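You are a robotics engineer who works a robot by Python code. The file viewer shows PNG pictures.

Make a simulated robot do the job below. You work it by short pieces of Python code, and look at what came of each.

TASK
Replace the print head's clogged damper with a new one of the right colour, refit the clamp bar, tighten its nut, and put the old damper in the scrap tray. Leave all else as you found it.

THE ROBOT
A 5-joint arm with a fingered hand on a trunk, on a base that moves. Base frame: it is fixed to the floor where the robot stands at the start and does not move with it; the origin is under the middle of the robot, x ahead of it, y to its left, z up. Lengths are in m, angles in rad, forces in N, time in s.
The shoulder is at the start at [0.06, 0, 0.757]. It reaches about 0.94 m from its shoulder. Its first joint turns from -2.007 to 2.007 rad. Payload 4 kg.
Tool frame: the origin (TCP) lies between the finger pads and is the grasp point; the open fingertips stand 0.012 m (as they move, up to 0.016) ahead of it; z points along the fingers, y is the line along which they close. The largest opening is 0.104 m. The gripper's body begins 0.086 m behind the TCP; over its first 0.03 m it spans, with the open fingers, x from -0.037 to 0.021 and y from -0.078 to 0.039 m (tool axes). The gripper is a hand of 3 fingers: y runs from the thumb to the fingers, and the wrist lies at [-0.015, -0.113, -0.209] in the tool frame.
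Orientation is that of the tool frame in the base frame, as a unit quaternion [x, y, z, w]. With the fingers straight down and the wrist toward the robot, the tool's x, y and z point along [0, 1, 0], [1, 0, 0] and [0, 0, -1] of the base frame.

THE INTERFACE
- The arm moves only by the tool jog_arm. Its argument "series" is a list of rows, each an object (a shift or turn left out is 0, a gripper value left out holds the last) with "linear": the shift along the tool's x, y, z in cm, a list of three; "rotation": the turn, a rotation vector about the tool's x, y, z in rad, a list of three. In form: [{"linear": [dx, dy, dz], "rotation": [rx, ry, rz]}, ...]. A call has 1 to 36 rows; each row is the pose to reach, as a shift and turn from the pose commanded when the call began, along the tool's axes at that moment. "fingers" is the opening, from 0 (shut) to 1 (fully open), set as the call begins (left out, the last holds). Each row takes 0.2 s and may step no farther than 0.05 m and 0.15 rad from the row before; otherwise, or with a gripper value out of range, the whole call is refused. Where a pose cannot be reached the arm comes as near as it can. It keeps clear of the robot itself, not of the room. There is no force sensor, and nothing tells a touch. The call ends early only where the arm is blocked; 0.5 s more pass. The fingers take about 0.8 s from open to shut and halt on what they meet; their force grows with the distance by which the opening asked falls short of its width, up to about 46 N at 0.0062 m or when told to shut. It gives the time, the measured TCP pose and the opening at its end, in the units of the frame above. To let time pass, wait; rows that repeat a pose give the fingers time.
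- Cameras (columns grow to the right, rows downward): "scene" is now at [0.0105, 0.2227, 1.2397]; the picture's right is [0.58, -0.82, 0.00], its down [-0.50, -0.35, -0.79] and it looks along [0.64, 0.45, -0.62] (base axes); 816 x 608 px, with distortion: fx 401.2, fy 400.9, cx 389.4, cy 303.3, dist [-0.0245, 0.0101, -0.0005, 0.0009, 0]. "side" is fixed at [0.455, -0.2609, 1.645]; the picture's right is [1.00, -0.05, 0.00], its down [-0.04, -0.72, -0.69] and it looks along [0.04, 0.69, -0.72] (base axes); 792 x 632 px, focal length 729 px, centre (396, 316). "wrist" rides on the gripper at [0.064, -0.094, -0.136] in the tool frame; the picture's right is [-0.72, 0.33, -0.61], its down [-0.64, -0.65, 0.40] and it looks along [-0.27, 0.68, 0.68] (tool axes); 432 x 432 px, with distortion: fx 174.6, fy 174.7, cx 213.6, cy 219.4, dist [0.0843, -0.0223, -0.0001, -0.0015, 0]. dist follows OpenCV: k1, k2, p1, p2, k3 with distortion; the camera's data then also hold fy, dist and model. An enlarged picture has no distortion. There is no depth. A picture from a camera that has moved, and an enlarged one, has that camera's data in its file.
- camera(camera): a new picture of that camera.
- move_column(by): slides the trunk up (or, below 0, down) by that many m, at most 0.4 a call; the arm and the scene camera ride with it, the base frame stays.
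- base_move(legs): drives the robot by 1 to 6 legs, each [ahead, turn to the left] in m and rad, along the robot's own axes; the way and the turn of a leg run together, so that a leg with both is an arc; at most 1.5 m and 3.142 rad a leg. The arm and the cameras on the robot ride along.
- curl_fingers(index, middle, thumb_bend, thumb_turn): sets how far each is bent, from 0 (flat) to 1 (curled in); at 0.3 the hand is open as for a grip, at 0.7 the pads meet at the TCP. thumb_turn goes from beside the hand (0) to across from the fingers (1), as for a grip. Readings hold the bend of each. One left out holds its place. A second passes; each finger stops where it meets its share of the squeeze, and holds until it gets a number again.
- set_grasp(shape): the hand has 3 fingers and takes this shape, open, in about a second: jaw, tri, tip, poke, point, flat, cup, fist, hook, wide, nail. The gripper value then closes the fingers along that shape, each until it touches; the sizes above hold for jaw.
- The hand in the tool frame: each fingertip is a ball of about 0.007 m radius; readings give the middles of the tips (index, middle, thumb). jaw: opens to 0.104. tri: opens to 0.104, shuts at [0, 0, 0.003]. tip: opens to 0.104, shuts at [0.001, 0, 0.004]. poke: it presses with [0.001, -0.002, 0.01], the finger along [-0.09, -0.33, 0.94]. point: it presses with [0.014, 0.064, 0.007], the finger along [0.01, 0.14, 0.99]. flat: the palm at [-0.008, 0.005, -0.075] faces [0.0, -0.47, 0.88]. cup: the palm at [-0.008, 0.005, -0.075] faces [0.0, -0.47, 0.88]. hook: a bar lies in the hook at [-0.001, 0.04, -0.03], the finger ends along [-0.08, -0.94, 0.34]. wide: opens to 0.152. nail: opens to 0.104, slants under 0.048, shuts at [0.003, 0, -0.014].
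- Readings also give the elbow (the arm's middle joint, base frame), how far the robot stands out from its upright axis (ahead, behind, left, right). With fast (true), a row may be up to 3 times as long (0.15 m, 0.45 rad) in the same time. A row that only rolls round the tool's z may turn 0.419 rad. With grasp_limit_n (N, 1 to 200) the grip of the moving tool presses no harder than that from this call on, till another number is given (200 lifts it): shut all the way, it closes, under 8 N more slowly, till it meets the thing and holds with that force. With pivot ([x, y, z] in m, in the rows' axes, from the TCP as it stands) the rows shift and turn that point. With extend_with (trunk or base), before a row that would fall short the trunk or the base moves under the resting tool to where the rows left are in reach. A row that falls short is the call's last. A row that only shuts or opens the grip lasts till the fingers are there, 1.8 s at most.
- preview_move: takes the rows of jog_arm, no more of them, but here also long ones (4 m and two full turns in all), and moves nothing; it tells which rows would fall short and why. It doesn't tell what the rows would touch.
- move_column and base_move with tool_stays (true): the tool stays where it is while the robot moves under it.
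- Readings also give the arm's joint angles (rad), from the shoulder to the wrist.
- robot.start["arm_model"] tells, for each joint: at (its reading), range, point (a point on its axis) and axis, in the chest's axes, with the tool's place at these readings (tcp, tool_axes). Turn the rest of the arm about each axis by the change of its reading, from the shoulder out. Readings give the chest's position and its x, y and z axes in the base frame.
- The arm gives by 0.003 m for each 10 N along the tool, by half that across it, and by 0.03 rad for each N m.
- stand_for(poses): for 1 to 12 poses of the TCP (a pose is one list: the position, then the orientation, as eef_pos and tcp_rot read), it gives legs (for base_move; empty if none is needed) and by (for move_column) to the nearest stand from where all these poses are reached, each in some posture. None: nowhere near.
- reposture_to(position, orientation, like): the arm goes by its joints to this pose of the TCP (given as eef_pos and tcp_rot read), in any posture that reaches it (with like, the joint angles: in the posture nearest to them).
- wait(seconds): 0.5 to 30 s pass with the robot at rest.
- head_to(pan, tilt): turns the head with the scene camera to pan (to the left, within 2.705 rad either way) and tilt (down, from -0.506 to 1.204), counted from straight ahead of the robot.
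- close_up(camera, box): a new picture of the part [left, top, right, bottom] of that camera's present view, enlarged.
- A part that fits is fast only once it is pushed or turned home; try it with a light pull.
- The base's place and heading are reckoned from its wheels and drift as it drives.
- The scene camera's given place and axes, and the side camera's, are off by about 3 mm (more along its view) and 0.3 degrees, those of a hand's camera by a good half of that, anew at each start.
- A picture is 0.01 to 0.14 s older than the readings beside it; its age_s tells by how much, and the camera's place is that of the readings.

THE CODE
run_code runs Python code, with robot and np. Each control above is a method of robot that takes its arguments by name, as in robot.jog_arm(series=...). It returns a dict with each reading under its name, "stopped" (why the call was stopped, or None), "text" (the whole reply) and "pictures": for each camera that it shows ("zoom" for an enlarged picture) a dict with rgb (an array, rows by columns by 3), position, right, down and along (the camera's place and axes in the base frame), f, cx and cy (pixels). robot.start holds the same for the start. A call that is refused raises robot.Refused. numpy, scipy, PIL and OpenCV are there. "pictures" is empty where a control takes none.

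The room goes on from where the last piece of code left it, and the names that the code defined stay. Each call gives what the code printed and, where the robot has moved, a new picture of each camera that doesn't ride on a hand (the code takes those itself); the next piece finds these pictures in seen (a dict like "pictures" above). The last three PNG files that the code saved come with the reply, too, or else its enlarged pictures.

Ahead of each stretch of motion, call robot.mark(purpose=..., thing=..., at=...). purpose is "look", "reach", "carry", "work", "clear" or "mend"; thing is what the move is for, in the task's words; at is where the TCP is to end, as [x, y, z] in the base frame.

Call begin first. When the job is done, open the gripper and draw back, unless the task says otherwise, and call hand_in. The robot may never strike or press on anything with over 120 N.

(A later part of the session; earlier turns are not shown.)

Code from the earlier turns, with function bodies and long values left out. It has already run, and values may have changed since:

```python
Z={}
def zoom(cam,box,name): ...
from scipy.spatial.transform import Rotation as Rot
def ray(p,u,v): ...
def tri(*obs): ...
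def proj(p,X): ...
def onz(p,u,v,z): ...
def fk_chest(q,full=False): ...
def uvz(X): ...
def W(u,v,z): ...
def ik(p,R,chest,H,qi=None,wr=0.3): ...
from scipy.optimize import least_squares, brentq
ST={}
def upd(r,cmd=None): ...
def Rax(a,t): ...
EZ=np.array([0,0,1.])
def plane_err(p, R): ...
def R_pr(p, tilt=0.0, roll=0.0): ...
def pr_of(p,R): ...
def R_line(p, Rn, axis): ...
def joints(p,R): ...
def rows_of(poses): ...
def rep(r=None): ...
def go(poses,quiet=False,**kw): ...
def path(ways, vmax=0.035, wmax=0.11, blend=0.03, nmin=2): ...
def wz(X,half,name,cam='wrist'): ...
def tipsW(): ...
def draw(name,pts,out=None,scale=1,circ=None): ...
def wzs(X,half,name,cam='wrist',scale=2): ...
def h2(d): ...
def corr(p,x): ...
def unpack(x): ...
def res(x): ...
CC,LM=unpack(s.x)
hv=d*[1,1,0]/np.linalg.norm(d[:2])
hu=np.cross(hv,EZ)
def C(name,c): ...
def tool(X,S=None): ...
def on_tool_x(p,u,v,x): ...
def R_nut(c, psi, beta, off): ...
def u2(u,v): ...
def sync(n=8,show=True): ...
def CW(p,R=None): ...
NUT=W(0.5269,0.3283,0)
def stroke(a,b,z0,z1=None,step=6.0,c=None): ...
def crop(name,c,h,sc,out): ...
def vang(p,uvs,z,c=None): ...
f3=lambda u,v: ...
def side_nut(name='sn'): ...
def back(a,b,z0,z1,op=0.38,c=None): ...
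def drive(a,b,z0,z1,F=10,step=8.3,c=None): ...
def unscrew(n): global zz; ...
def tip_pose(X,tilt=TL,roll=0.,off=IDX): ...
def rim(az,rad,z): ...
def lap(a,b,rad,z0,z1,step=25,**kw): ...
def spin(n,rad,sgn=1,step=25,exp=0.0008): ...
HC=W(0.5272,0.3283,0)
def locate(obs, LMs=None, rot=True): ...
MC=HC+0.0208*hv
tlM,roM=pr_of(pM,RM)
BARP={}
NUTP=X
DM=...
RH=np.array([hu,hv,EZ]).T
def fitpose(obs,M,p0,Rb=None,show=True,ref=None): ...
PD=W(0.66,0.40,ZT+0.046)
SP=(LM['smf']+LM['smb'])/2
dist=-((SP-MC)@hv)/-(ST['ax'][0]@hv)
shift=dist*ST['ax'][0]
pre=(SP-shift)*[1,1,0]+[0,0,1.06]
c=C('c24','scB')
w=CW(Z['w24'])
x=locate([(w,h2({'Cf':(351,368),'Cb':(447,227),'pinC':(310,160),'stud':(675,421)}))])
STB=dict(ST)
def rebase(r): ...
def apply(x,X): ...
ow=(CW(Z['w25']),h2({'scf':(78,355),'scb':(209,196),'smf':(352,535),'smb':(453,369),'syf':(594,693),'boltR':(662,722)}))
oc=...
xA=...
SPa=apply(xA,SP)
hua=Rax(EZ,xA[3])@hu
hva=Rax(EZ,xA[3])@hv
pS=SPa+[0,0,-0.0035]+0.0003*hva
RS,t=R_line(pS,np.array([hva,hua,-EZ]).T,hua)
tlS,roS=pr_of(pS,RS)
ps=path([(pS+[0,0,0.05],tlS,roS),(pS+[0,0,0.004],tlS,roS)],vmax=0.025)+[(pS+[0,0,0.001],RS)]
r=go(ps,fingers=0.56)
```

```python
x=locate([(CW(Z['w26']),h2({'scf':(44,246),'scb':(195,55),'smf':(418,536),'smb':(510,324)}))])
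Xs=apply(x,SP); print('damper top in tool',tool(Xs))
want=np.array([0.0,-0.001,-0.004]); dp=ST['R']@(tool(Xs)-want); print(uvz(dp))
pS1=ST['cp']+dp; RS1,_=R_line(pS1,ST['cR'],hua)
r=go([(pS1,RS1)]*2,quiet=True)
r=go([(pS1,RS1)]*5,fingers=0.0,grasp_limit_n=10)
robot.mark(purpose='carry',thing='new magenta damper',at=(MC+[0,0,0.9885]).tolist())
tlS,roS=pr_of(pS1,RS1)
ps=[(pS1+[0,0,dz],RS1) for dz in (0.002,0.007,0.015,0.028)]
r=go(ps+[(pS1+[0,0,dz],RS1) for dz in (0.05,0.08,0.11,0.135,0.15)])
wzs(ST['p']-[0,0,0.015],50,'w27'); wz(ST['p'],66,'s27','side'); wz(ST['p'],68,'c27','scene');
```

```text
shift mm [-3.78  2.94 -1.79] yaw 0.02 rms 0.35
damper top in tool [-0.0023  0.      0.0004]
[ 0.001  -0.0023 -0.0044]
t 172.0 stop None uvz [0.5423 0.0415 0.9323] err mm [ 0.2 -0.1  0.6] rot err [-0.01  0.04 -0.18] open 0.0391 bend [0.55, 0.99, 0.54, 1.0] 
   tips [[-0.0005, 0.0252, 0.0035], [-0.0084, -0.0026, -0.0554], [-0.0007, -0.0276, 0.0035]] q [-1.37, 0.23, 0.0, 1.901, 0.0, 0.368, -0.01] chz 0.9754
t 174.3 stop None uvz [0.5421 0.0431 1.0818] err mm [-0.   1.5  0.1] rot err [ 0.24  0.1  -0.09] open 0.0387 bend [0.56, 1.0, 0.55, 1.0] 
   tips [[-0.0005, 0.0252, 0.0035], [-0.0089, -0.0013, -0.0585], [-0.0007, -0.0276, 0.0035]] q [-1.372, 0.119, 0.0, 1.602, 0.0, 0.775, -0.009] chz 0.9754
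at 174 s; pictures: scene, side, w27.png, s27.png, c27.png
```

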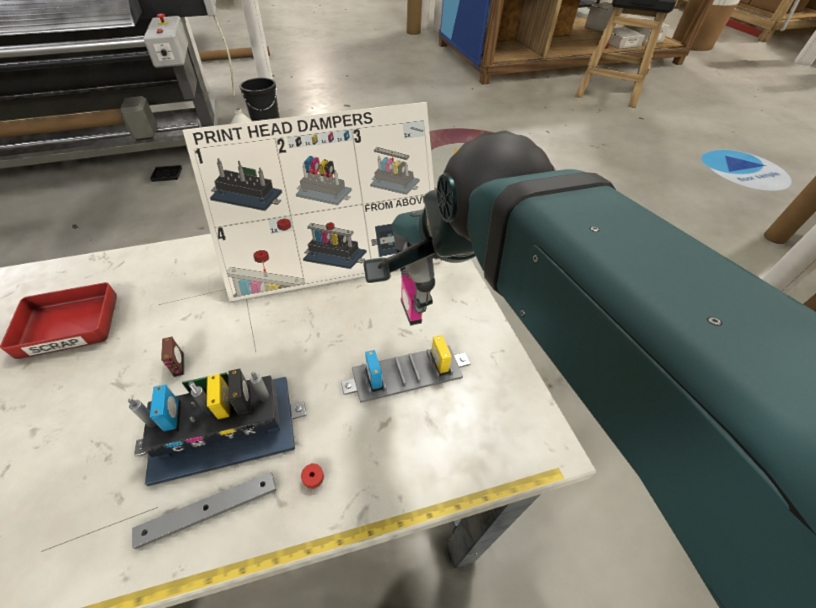

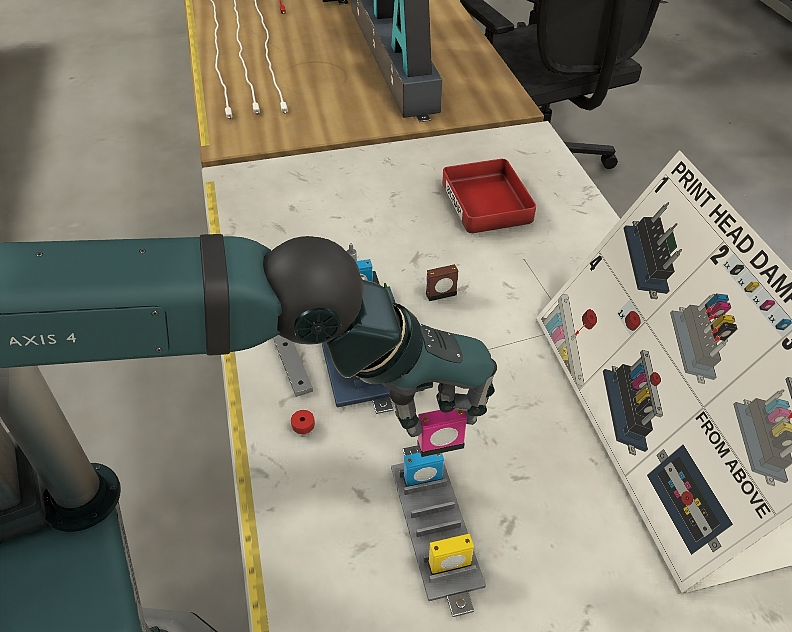

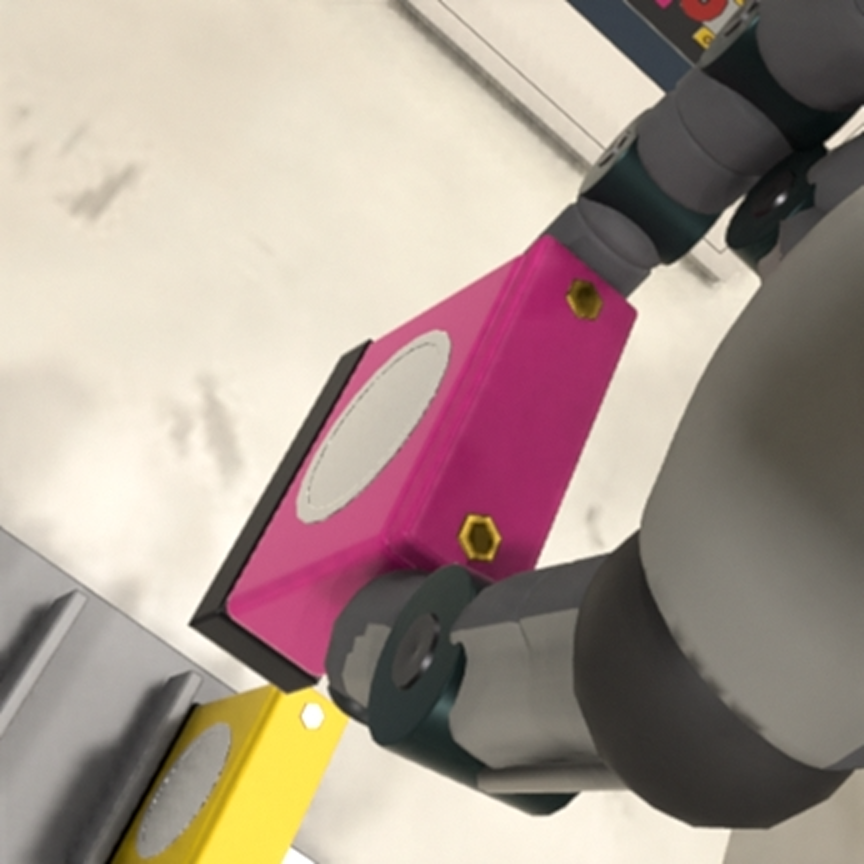

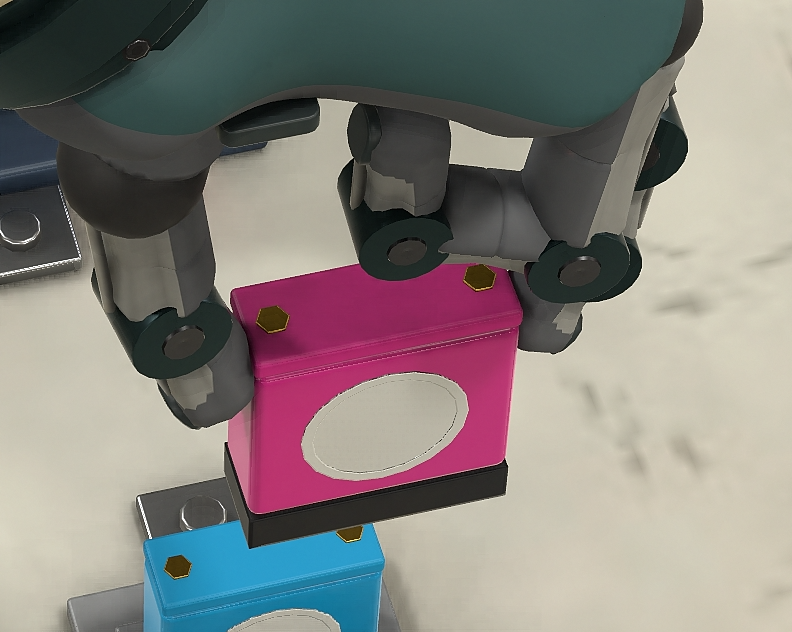

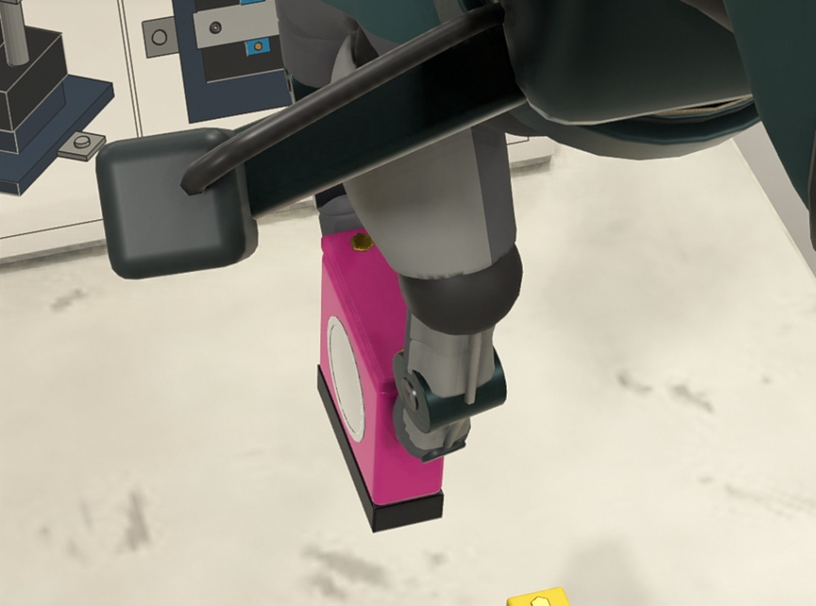

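```python
d=(STB['ch']-ST['ch'])@ST['ax'][0]; print(d)
r=robot.base_move(legs=[[float(d)-0.002,0]]); print(r['stopped'],r['robot x, y, heading']); rebase(r); rep(); print('shoulder',uvz(ST['sh']))
wzs(MC+[0,0,0.99],65,'w28'); wz(MC+[0,0,1.04],80,'s28','side'); wz(MC+[0,0,1.0],72,'c28','scene');
```

```text
-0.30876127
None [-0.1432, 0.3745, -1.201]
sync [-0.2  2.1  0.2] [ 0.2   0.1  -0.11]
t 176.5 stop None uvz [0.4862 0.3409 1.0814] err mm [ 0.1 -0.7  0.1] rot err [0.06 0.01 0.  ] open 0.0387 bend [0.56, 1.0, 0.55, 1.0] 
   tips [[-0.0005, 0.0252, 0.0035], [-0.0089, -0.0013, -0.0585], [-0.0007, -0.0276, 0.0035]] q [-1.372, 0.12, 0.0, 1.602, 0.0, 0.775, -0.009] chz 0.9747
shoulder [-0.0613  0.3349  0.9747]
at 177 s; pictures: scene, side, w28.png, s28.png, c28.png
```

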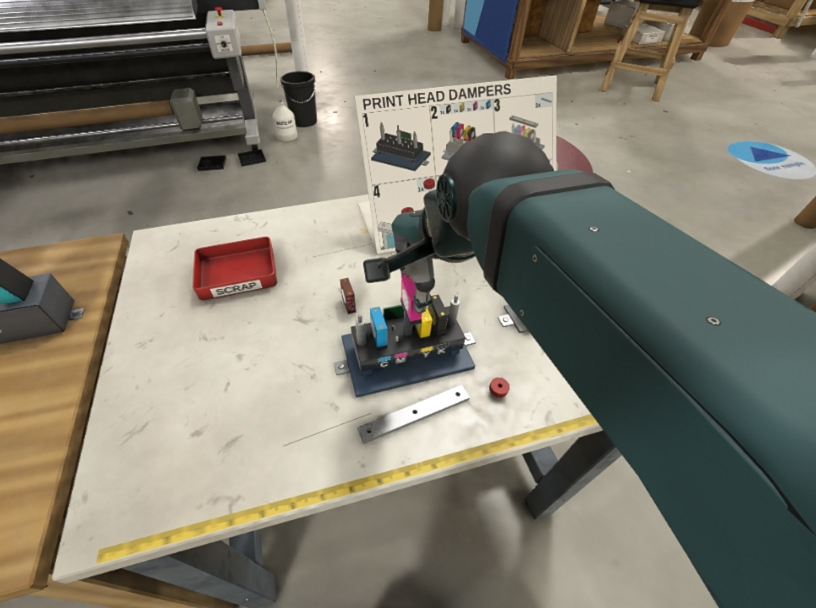

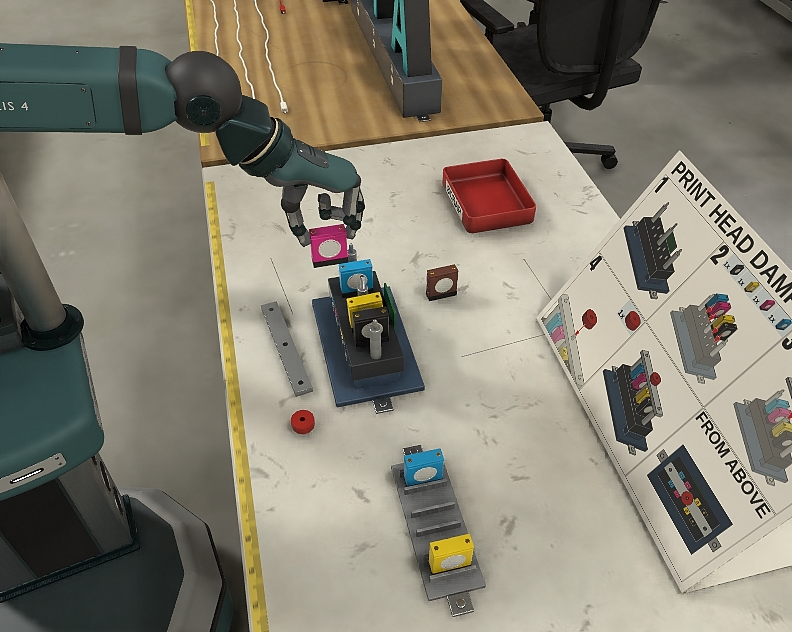

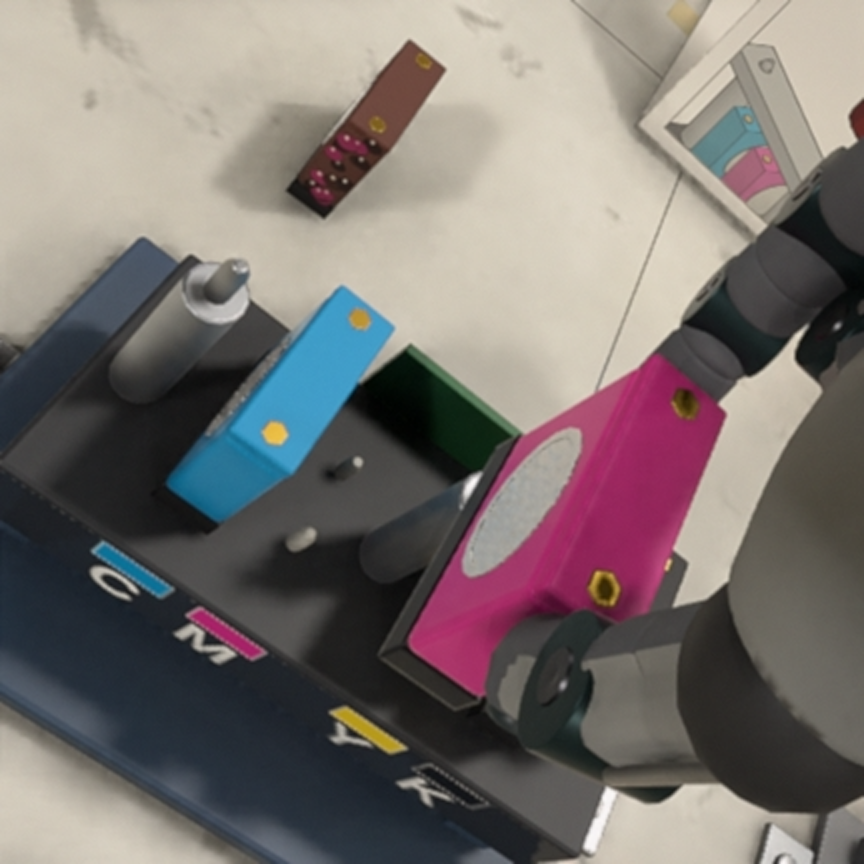

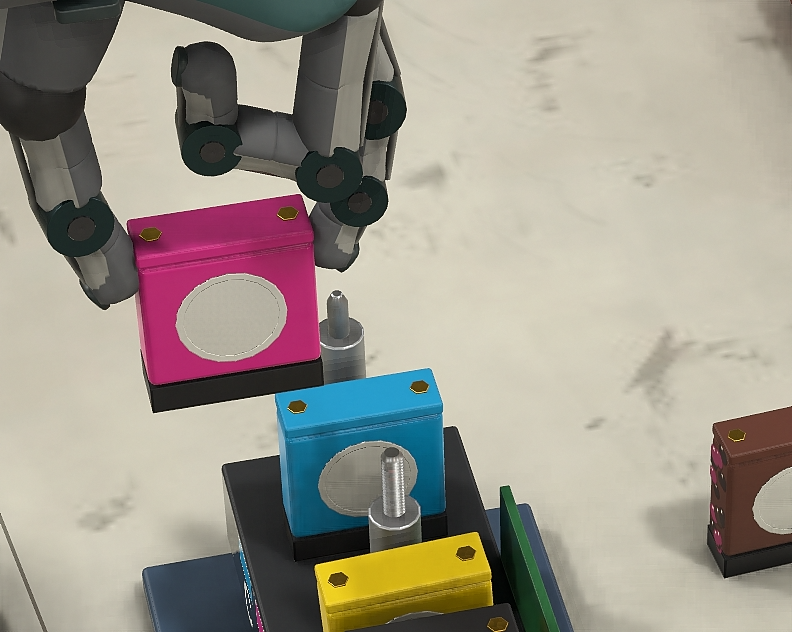

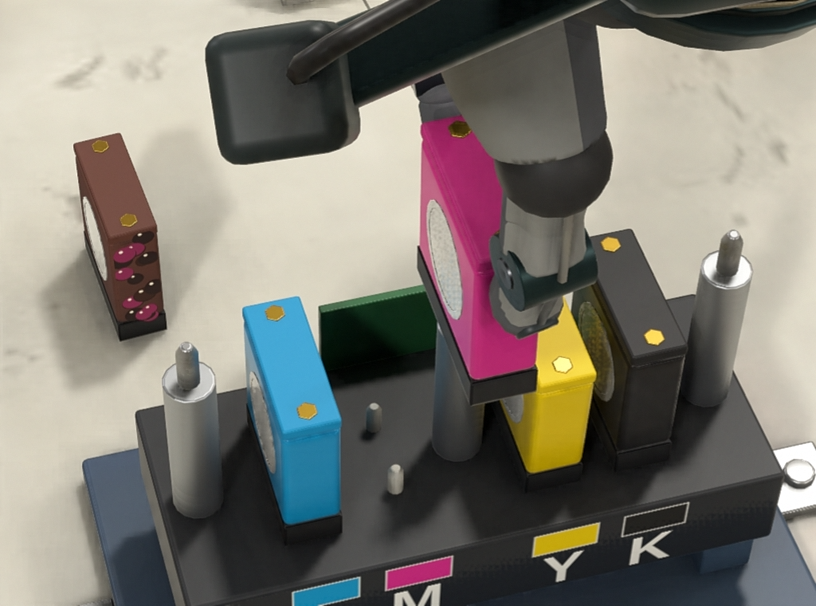

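```python
LM['spf']=MC+RH@[-.011,0,0.9505]; LM['spb']=MC+RH@[.011,0,0.9505]
ow=(CW(Z['w28']),h2({'Cf':(274,433),'Cb':(359,319),'pinC':(240,266),'Of':(377,124),'Ob':(423,60)}))
oc=(C('c28','scB'),{'Cf':(307,411),'Cb':(274,313),'pinC':(186,346),'pinK':(734,235),'Kf':(654,338),'Kb':(611,244),'Of':(128,220),'Ob':(99,146),'boltK':(799,470)})
for o in ([ow],[oc],[ow,oc]): xB=locate(o)
def reg(x):
    global HC,MC,NUT,hu,hv,RH,NUTP,PD
    A=Rax(EZ,x[3]); f=lambda X:apply(x,X)
    for D in (LM,BARP):
        for k in D: D[k]=f(D[k])
    sp=robot.start['pictures']['side']['position']
    CC['side']=np.r_[f(sp+CC['side'][:3])-sp,(Rot.from_matrix(A)*Rot.from_rotvec(CC['side'][3:])).as_rotvec()]
    NUTP=f(NUTP); PD=f(PD); MC=f(MC)*[1,1,0]; NUT=f(NUT)*[1,1,0]; HC=f(HC)*[1,1,0]; hu=A@hu; hv=A@hv; RH=np.array([hu,hv,EZ]).T
xB[2]=0; reg(xB)
SEAT=(LM['Mf']+LM['Mb'])/2; print(uvz(SEAT),uvz(MC))
pD,RD=fitpose([(C('s28','side'),{'sf':(150,234),'sb':(287.5,213),'bfR':(153,412),'wR':(231,317)}),(CW(Z['w28']),h2({'sf':(604,587),'sb':(685,403),'bfL':(378,656),'bfR':(458,712),'wL':(522,502)})),(C('c28','scB'),{'sb':(460,129),'bfL':(470,404),'bfR':(535,395),'wL':(444,259)})],DM,ST['p'])
print(tool(pD))
```

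```text
shift mm [-4.19  2.71 -0.15] yaw 0.23 rms 0.22
shift mm [-4.16  2.86  0.45] yaw 0.36 rms 0.6
shift mm [-4.14  2.81  0.35] yaw 0.36 rms 0.57
[0.5234 0.3522 0.9919] [0.5231 0.3519 0.    ]
pos [0.4855 0.3429 1.0871] rot deg [-1.2 -0.4 -0.7] res [ 0.7 -1.1  1.5 -0.8  0.9  0.3  0.9 -3.5 -1.5  0.6  0.1  0.3  1.6  0.9
 -4.5 -3.1  2.3 -0.4  0.1  1.1  4.   3.9 -2.4  0.1  3.4 -0.5]
[ 0.002  -0.0008 -0.0057]
at 177 s; pictures: none, as the robot has not moved
```

```python
tD=tool(pD); RDt=ST['R'].T@RD
tgt=SEAT+[0,0,0.0135]+0.0005*hv
p=tgt.copy()
for i in range(3): R=R_pr(p,np.radians(0.3),np.radians(0.2)); p=tgt-R@tD
print(np.degrees(Rot.from_matrix(RH.T@R@RDt).as_rotvec()))
tl,ro=np.radians(0.3),np.radians(0.2)
ps=path([(p*[1,1,0]+[0,0,1.078],tl,ro),(p+[0,0,0.003],tl,ro)],vmax=0.016,blend=0.018)+[(p,R)]
r=go(ps)
wzs(MC+[0,0,0.975],48,'w29'); wz(MC+[0,0,0.99],66,'s29','side'); wz(MC+[0,0,0.97],68,'c29','scene');
```

```text
[-0.884  -0.2406 -0.2652]
t 178.8 stop None uvz [0.5247 0.35   0.9998] err mm [ 0.6 -0.7  0.1] rot err [ 0.16  0.08 -0.1 ] open 0.038 bend [0.56, 1.0, 0.56, 1.0] 
   tips [[-0.0005, 0.0252, 0.0035], [-0.0089, -0.0013, -0.0585], [-0.0009, -0.0281, 0.0038]] q [-1.388, 0.271, 0.0, 1.641, 0.0, 0.59, 0.005] chz 0.9747
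at 179 s; pictures: scene, side, w29.png, s29.png, c29.png
```

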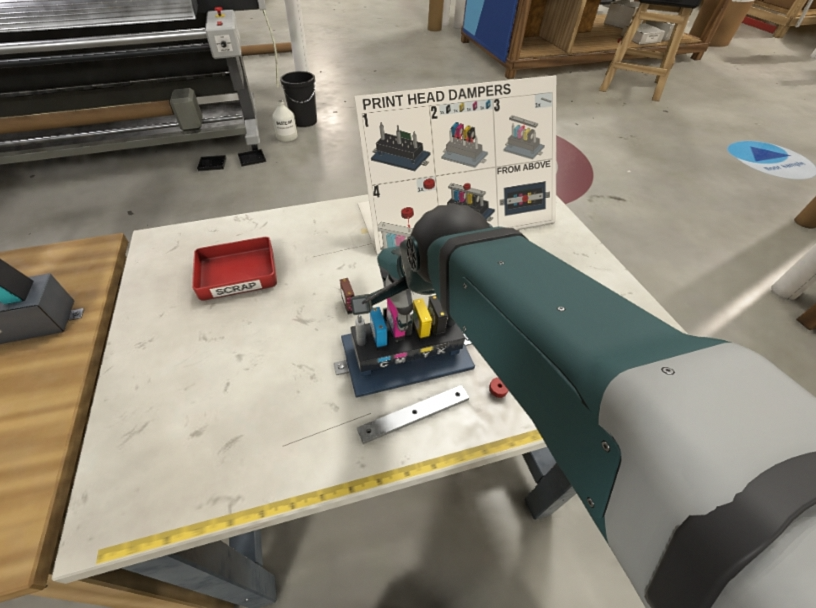

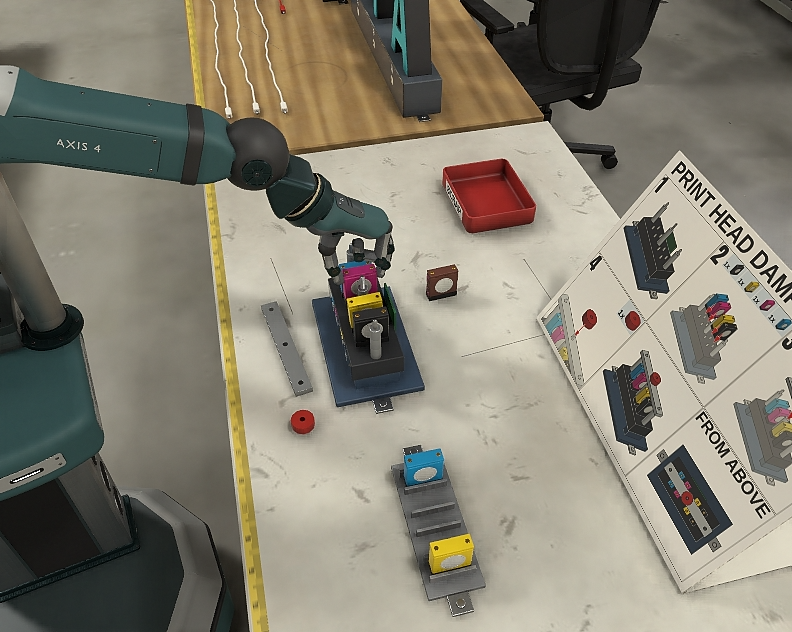

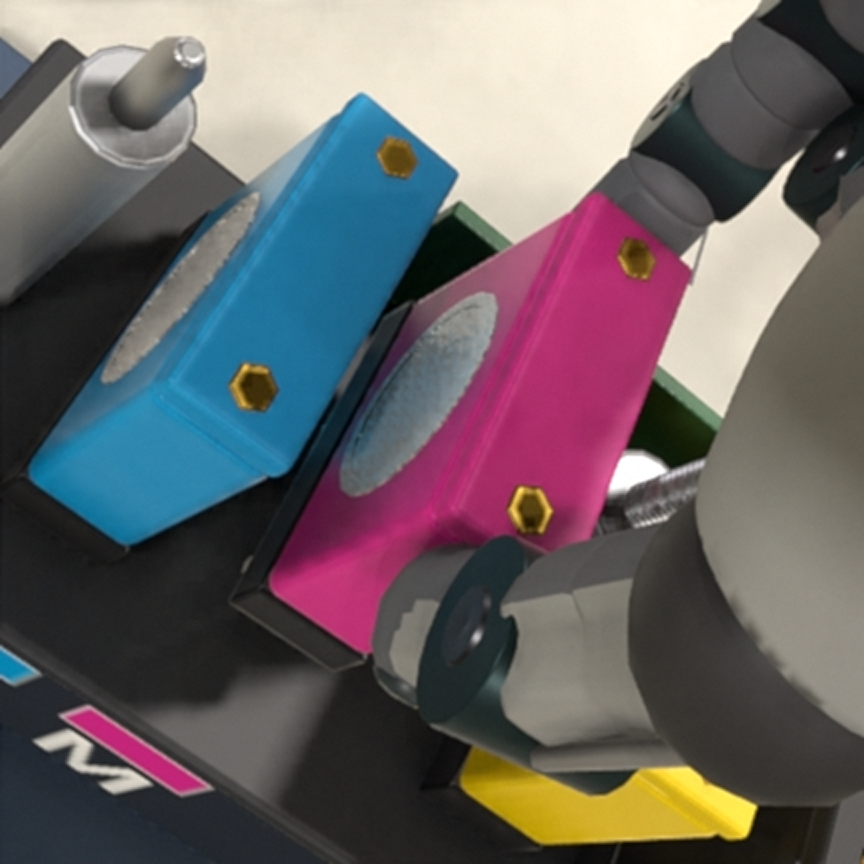

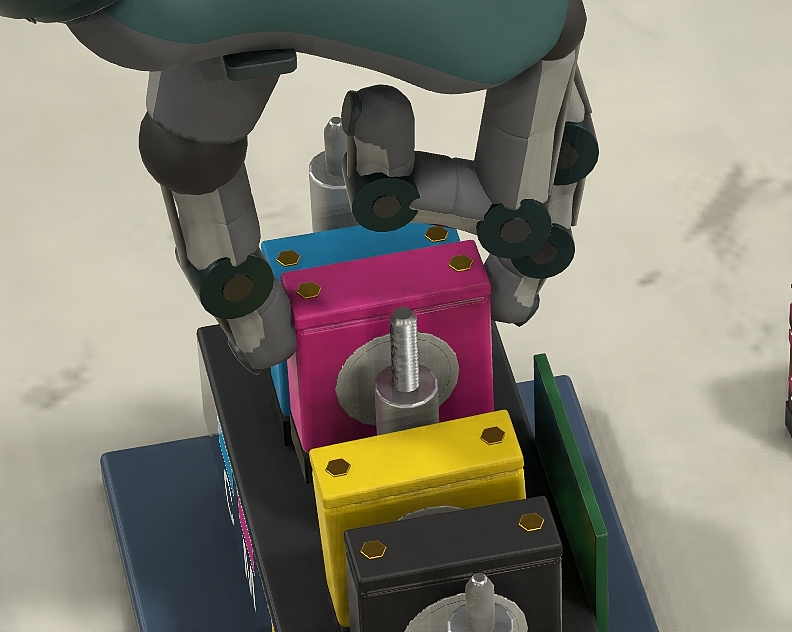

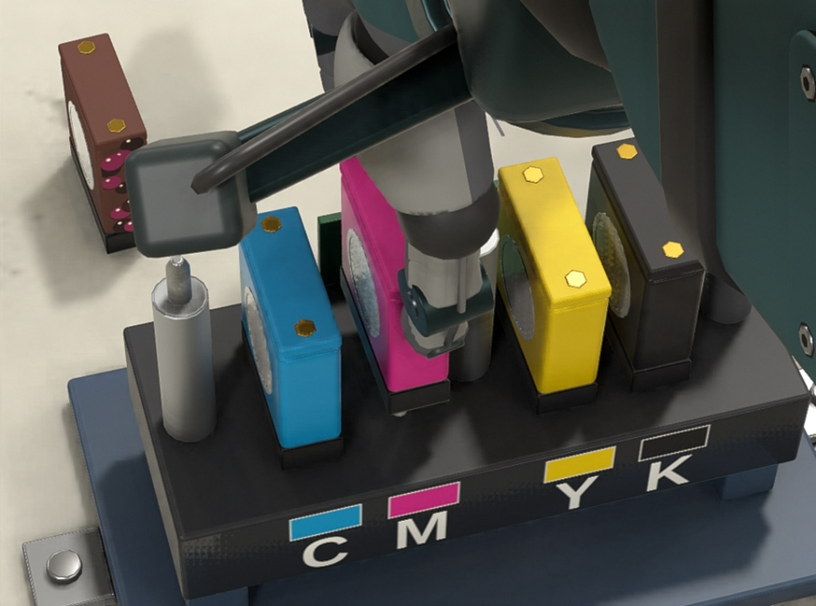

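```python
def regcam(p,d):
    # shift the camera so that fixed landmarks match
    f=lambda x:np.r_[np.concatenate([proj(corr(p,np.r_[x,0,0,0]),LM[k])-uv for k,uv in d.items()]),x/0.002]
    s=least_squares(f,np.zeros(3),x_scale=1e-3); print(' cam shift',(1000*uvz(s.x)).round(1),'res',np.abs(s.fun[:-3]).max().round(1)); return corr(p,np.r_[s.x,0,0,0])
w=regcam(CW(Z['w29']),h2({'Cf':(253,387),'Cb':(397,158),'pinC':(189,52)}))
c=regcam(C('c29','scB'),{'Cf':(305,328),'Cb':(271,224),'Kf':(673,250),'Kb':(627,151),'Of':(117,125)})
s=regcam(C('s29','side'),{'Cf':(288,258),'Cb':(436,233),'Kf':(373,549),'Kb':(531,522),'pinK':(480,579)})
Cc=(LM['Cf']+LM['Cb'])/2
for n,p,uv in [('bfL',c,(282,468)),('bfR',c,(344,457)),('bfR',w,u2(108,562))]:
    print(n,(1000*RH.T@(onz(p,*uv,0.9415)-Cc)).round(1))
DM.update({'bfL':(-.0221,.0078,-.0505),'bfR':(-.0221,-.0078,-.0505),'bbR':(.0221,-.0078,-.0505)})
pD,RD=fitpose([(s,{'sf':(309,290),'sb':(461,263)}),(w,h2({'sf':(530,509),'sb':(636,259),'bfL':(229,601),'bfR':(333,671)})),(c,{'bfL':(389,413),'bfR':(450,401)})],DM,SEAT,ref=SEAT)
for a in (-.011,.011): print('socket',(1000*RH.T@(pD+RD@[a,0,-.0505]-(SEAT+RH@[a,0,-.0505]))).round(2))
```

```text
cam shift [-0.6 -0.   0.8] res 0.6
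 cam shift [-0.7  0.2  0.3] res 0.8
 cam shift [ 0.1  0.5 -0.5] res 1.7
bfL [-20.5   7.8 -50.4]
bfR [-21.4  -8.3 -50.4]
bfR [-20.6  -8.6 -50.4]
pos [ 0.1  -1.06 14.41] rot deg [-1.1 -0.7  0.7] res [-0.6  0.2  0.9 -0.3 -0.6  0.3  1.5 -1.1  0.1 -0.1 -0.5 -0.3  1.1  1.9
 -0.4 -0.5]
socket [ 0.68 -2.12 14.3 ]
socket [ 0.68 -1.85 14.55]
at 179 s; pictures: none, as the robot has not moved
```

```python
DM.update({'bfL':(-.0207,.0078,-.0505),'bfR':(-.0210,-.0084,-.0505),'bbR':(.0210,-.0084,-.0505)})
pD,RD=fitpose([(s,{'sf':(309,290),'sb':(461,263)}),(w,h2({'sf':(530,509),'sb':(636,259),'bfL':(229,601),'bfR':(333,671)})),(c,{'bfL':(389,413),'bfR':(450,401)})],DM,SEAT,ref=SEAT)
off=pD+RD@[0,0,-.0505]-(SEAT+[0,0,-.0505]); print((1000*RH.T@off).round(2))
pI=ST['cp']-off*[1,1,0]; RI=R_pr(pI,tl,ro)
robot.mark(purpose='work',thing='new magenta damper: press onto its spigots',at=(pI-[0,0,0.0144]).tolist())
r=go([(pI-[0,0,dz],RI) for dz in (0.001,0.0025,0.004,0.0055,0.007,0.0085,0.010)])
wzs(MC+[0,0,0.975],48,'w30'); wz(MC+[0,0,0.99],66,'s30','side'); wz(MC+[0,0,0.97],68,'c30','scene');
```

```text
pos [ 0.02 -1.02 14.31] rot deg [-0.5  0.8  1.2] res [-1.  -0.5  0.4  1.   0.6  0.5 -0.6 -0.6 -0.3 -1.4  0.6  0.5 -0.4  1.1
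  0.6 -1. ]
[-0.66 -1.42 14.32]
t 180.4 stop None uvz [0.5263 0.351  0.9919] err mm [ 1.5 -1.1  2.2] rot err [ 0.07  0.01 -0.28] open 0.038 bend [0.56, 1.0, 0.56, 1.0] 
   tips [[-0.0005, 0.0252, 0.0035], [-0.0089, -0.0013, -0.0585], [-0.0009, -0.0281, 0.0038]] q [-1.389, 0.278, 0.0, 1.653, 0.0, 0.571, 0.007] chz 0.9748
at 180 s; pictures: scene, side, w30.png, s30.png, c30.png
```

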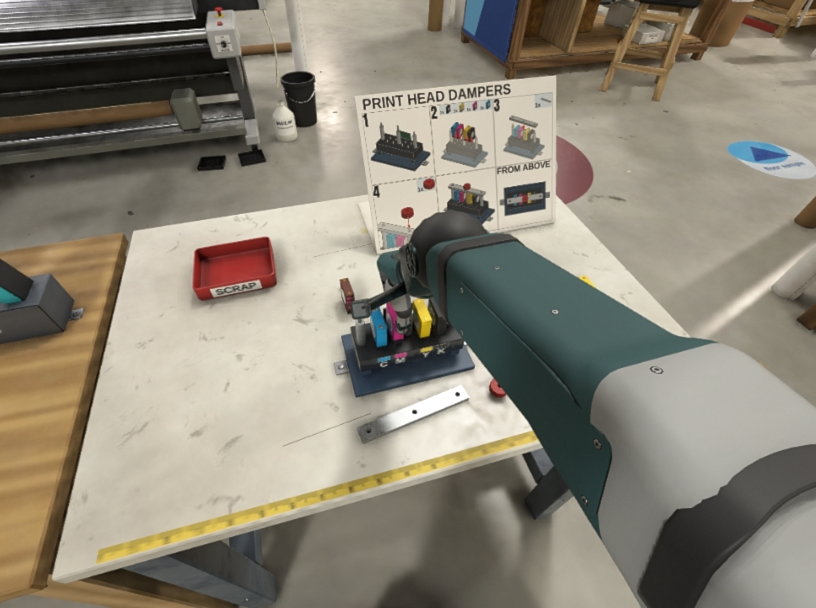

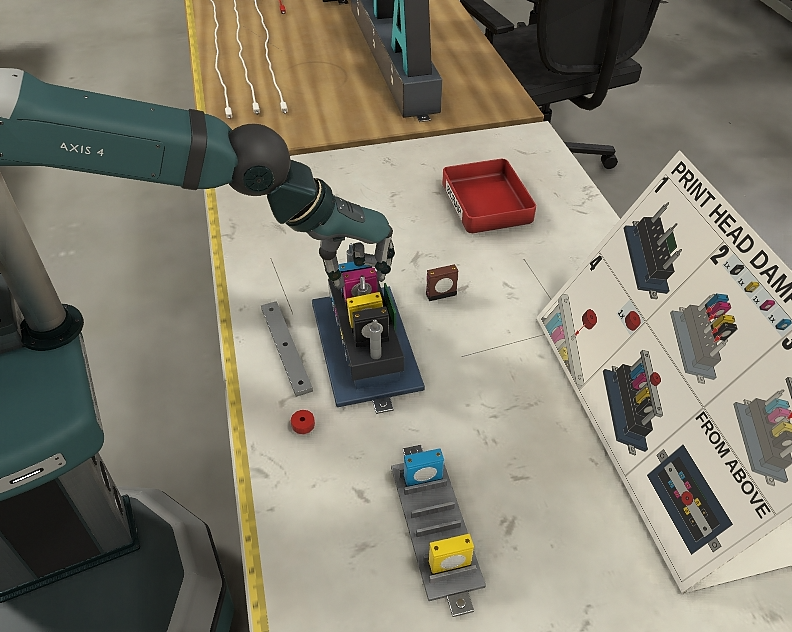

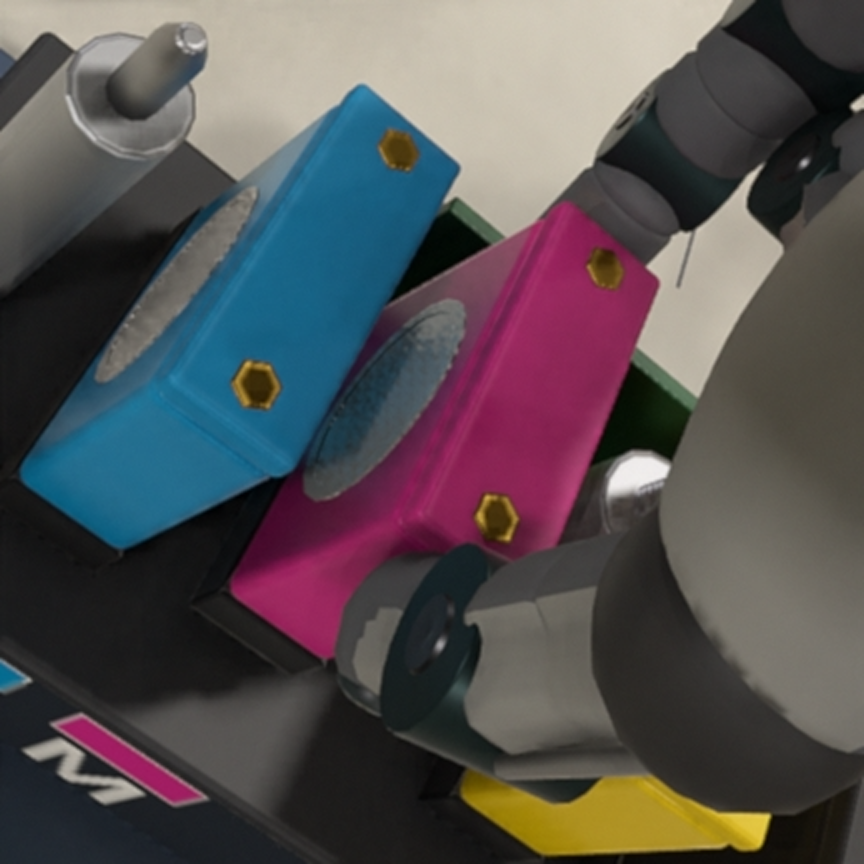

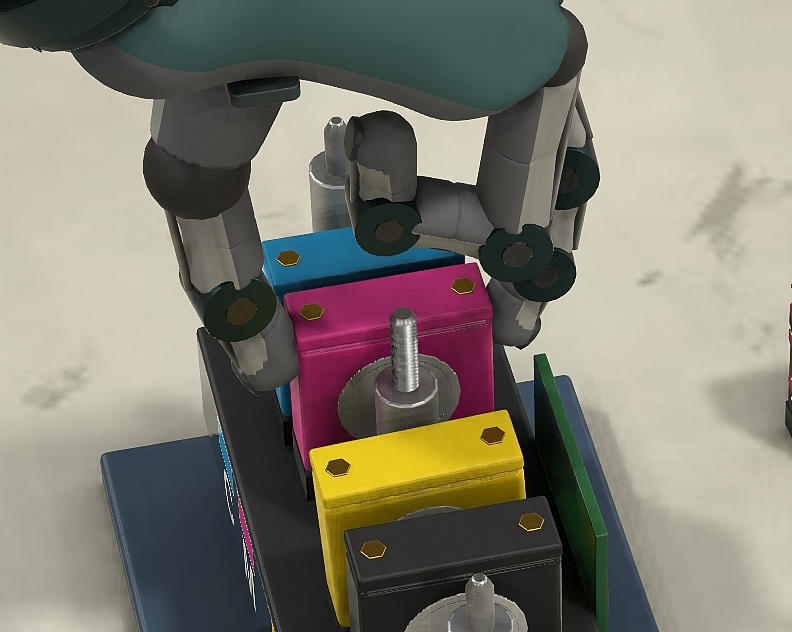

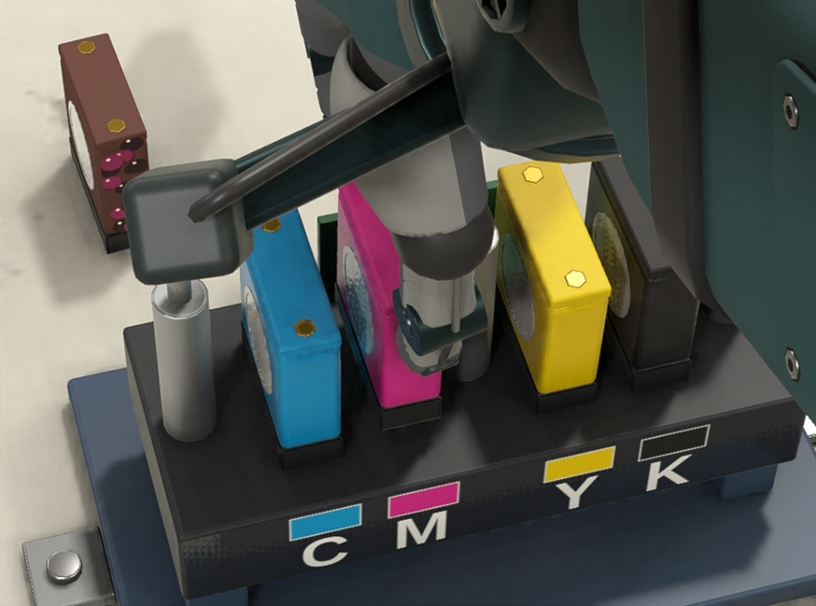

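```python
w=regcam(CW(Z['w30']),h2({'Cf':(256,384),'Cb':(398,149),'pinC':(191,38)}))
c=regcam(C('c30','scB'),{'Cf':(305,328),'Of':(117,125)})
s=regcam(C('s30','side'),{'Cf':(288,258),'Kf':(373,549),'Kb':(531,522),'pinK':(480,579)})
pD,RD=fitpose([(s,{'sf':(312,312),'sb':(463,286)}),(w,h2({'sf':(496,517),'sb':(605,268),'bfL':(190,604),'bfR':(293,675)})),(c,{'bfL':(381,429),'bfR':(441,417)})],DM,SEAT,ref=SEAT)
for a in (-.011,.011): print('socket',(1000*RH.T@(pD+RD@[a,0,-.0505]-(SEAT+RH@[a,0,-.0505]))).round(2))
```

```text
cam shift [ 0.  -0.2  1.4] res 0.7
 cam shift [-0.4  0.3 -0.1] res 0.5
 cam shift [-0.1  0.   0. ] res 1.6
pos [ 0.4  -0.44  7.3 ] rot deg [0.8 0.7 0.7] res [-1.1 -0.5  0.5  0.6  0.9  0.4 -0.9 -0.4 -0.5 -2.1  0.   0.1  0.   0.6
  1.6 -0.1]
socket [-0.18  0.11  7.43]
socket [-0.18  0.38  7.18]
at 180 s; pictures: none, as the robot has not moved
```

```python
pI2=pI+0.0005*hv-0.0003*hu; RI=R_pr(pI2,tl,ro)
r=go([(pI2-[0,0,dz],RI) for dz in (0.0105,0.012,0.0135,0.015,0.0165)],grasp_limit_n=14,fingers=0.0)
wzs(MC+[0,0,0.975],48,'w31'); wz(MC+[0,0,0.99],66,'s31','side'); wz(MC+[0,0,0.97],68,'c31','scene');
```

```text
t 181.7 stop None uvz [0.5242 0.3521 0.9894] err mm [-0.3 -0.5  6.2] rot err [ 0.04 -0.32 -0.08] open 0.0389 bend [0.56, 1.0, 0.55, 1.0] 
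   tips [[0.0012, 0.0254, 0.0041], [-0.0089, -0.0013, -0.0585], [0.0003, -0.0274, 0.0032]] q [-1.391, 0.278, 0.0, 1.665, 0.0, 0.553, 0.003] chz 0.9755
at 182 s; pictures: scene, side, w31.png, s31.png, c31.png
```

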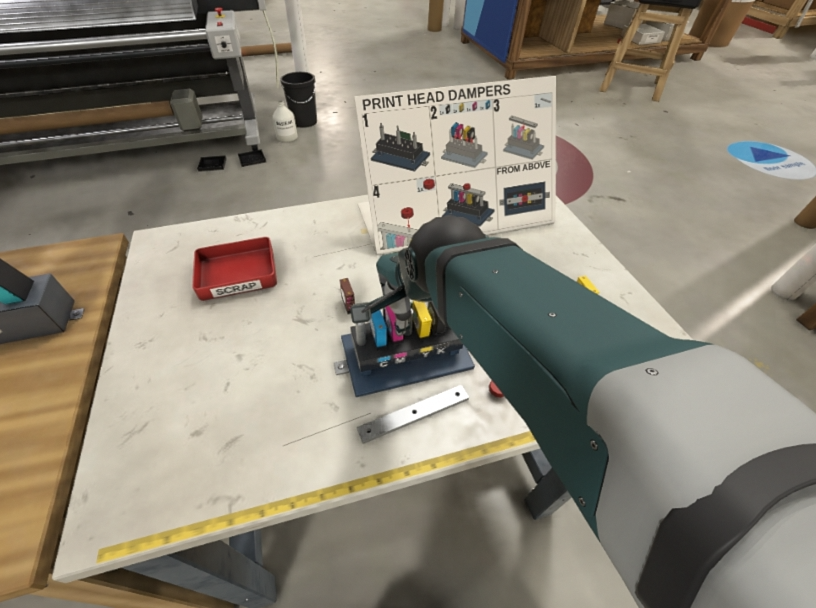

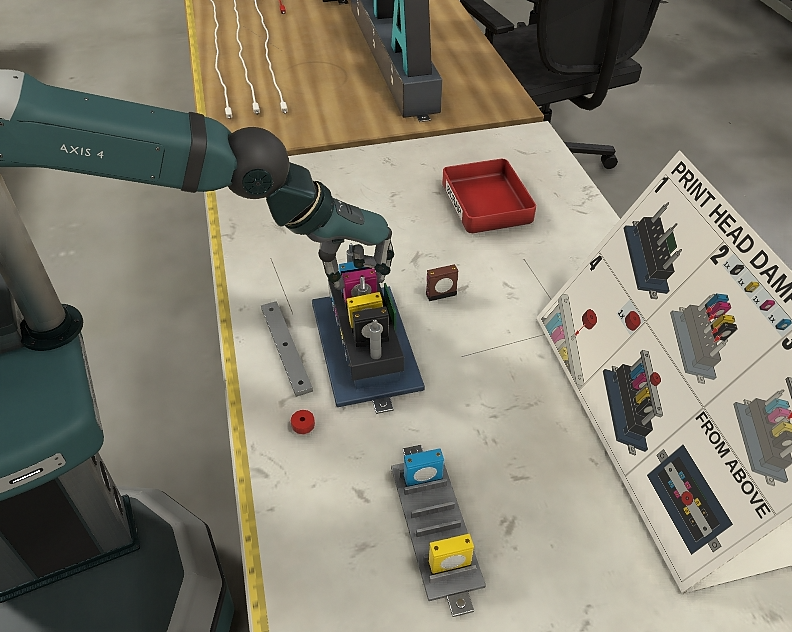

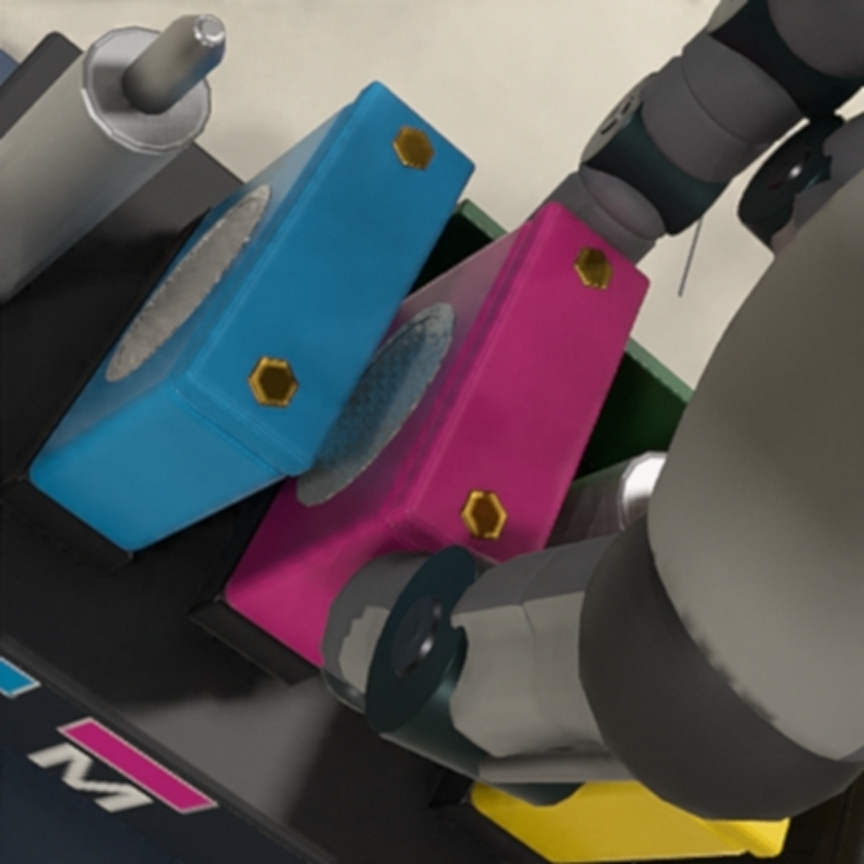

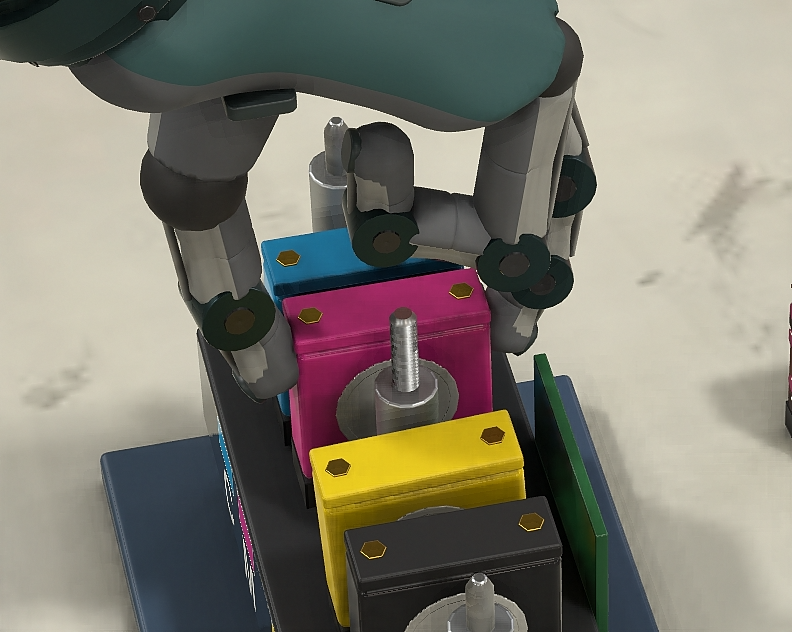

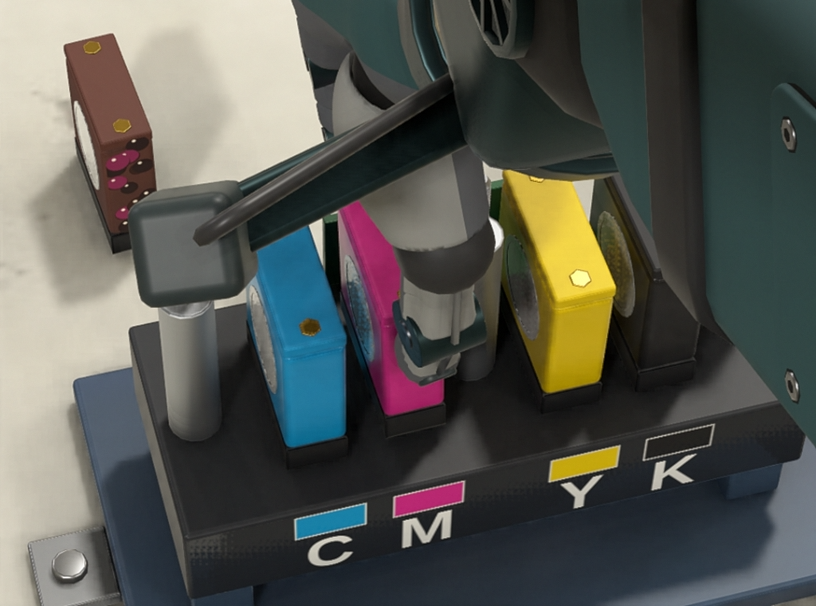

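```python
r=go([(pI2-[0,0,dz],RI) for dz in (0.0165,0.018,0.020,0.022,0.0235,0.0245)],grasp_limit_n=19,fingers=0.0)
wzs(MC+[0,0,0.975],48,'w32'); wz(MC+[0,0,0.99],66,'s32','side'); wz(MC+[0,0,0.97],68,'c32','scene');
s=C('s32','side'); print('home',proj(s,LM['Mf']),proj(s,LM['Mb']))
```

```text
t 183.1 stop None uvz [0.5243 0.3512 0.984 ] err mm [-0.2 -1.4  8.8] rot err [-0.05 -0.39 -0.08] open 0.0379 bend [0.56, 1.0, 0.55, 1.0] 
   tips [[0.0008, 0.0252, 0.0041], [-0.0089, -0.0013, -0.0585], [0.0003, -0.0274, 0.0032]] q [-1.389, 0.283, 0.0, 1.676, 0.0, 0.538, 0.003] chz 0.9756
home [310.1245 334.836 ] [461.5362 310.0899]
at 183 s; pictures: scene, side, w32.png, s32.png, c32.png
```

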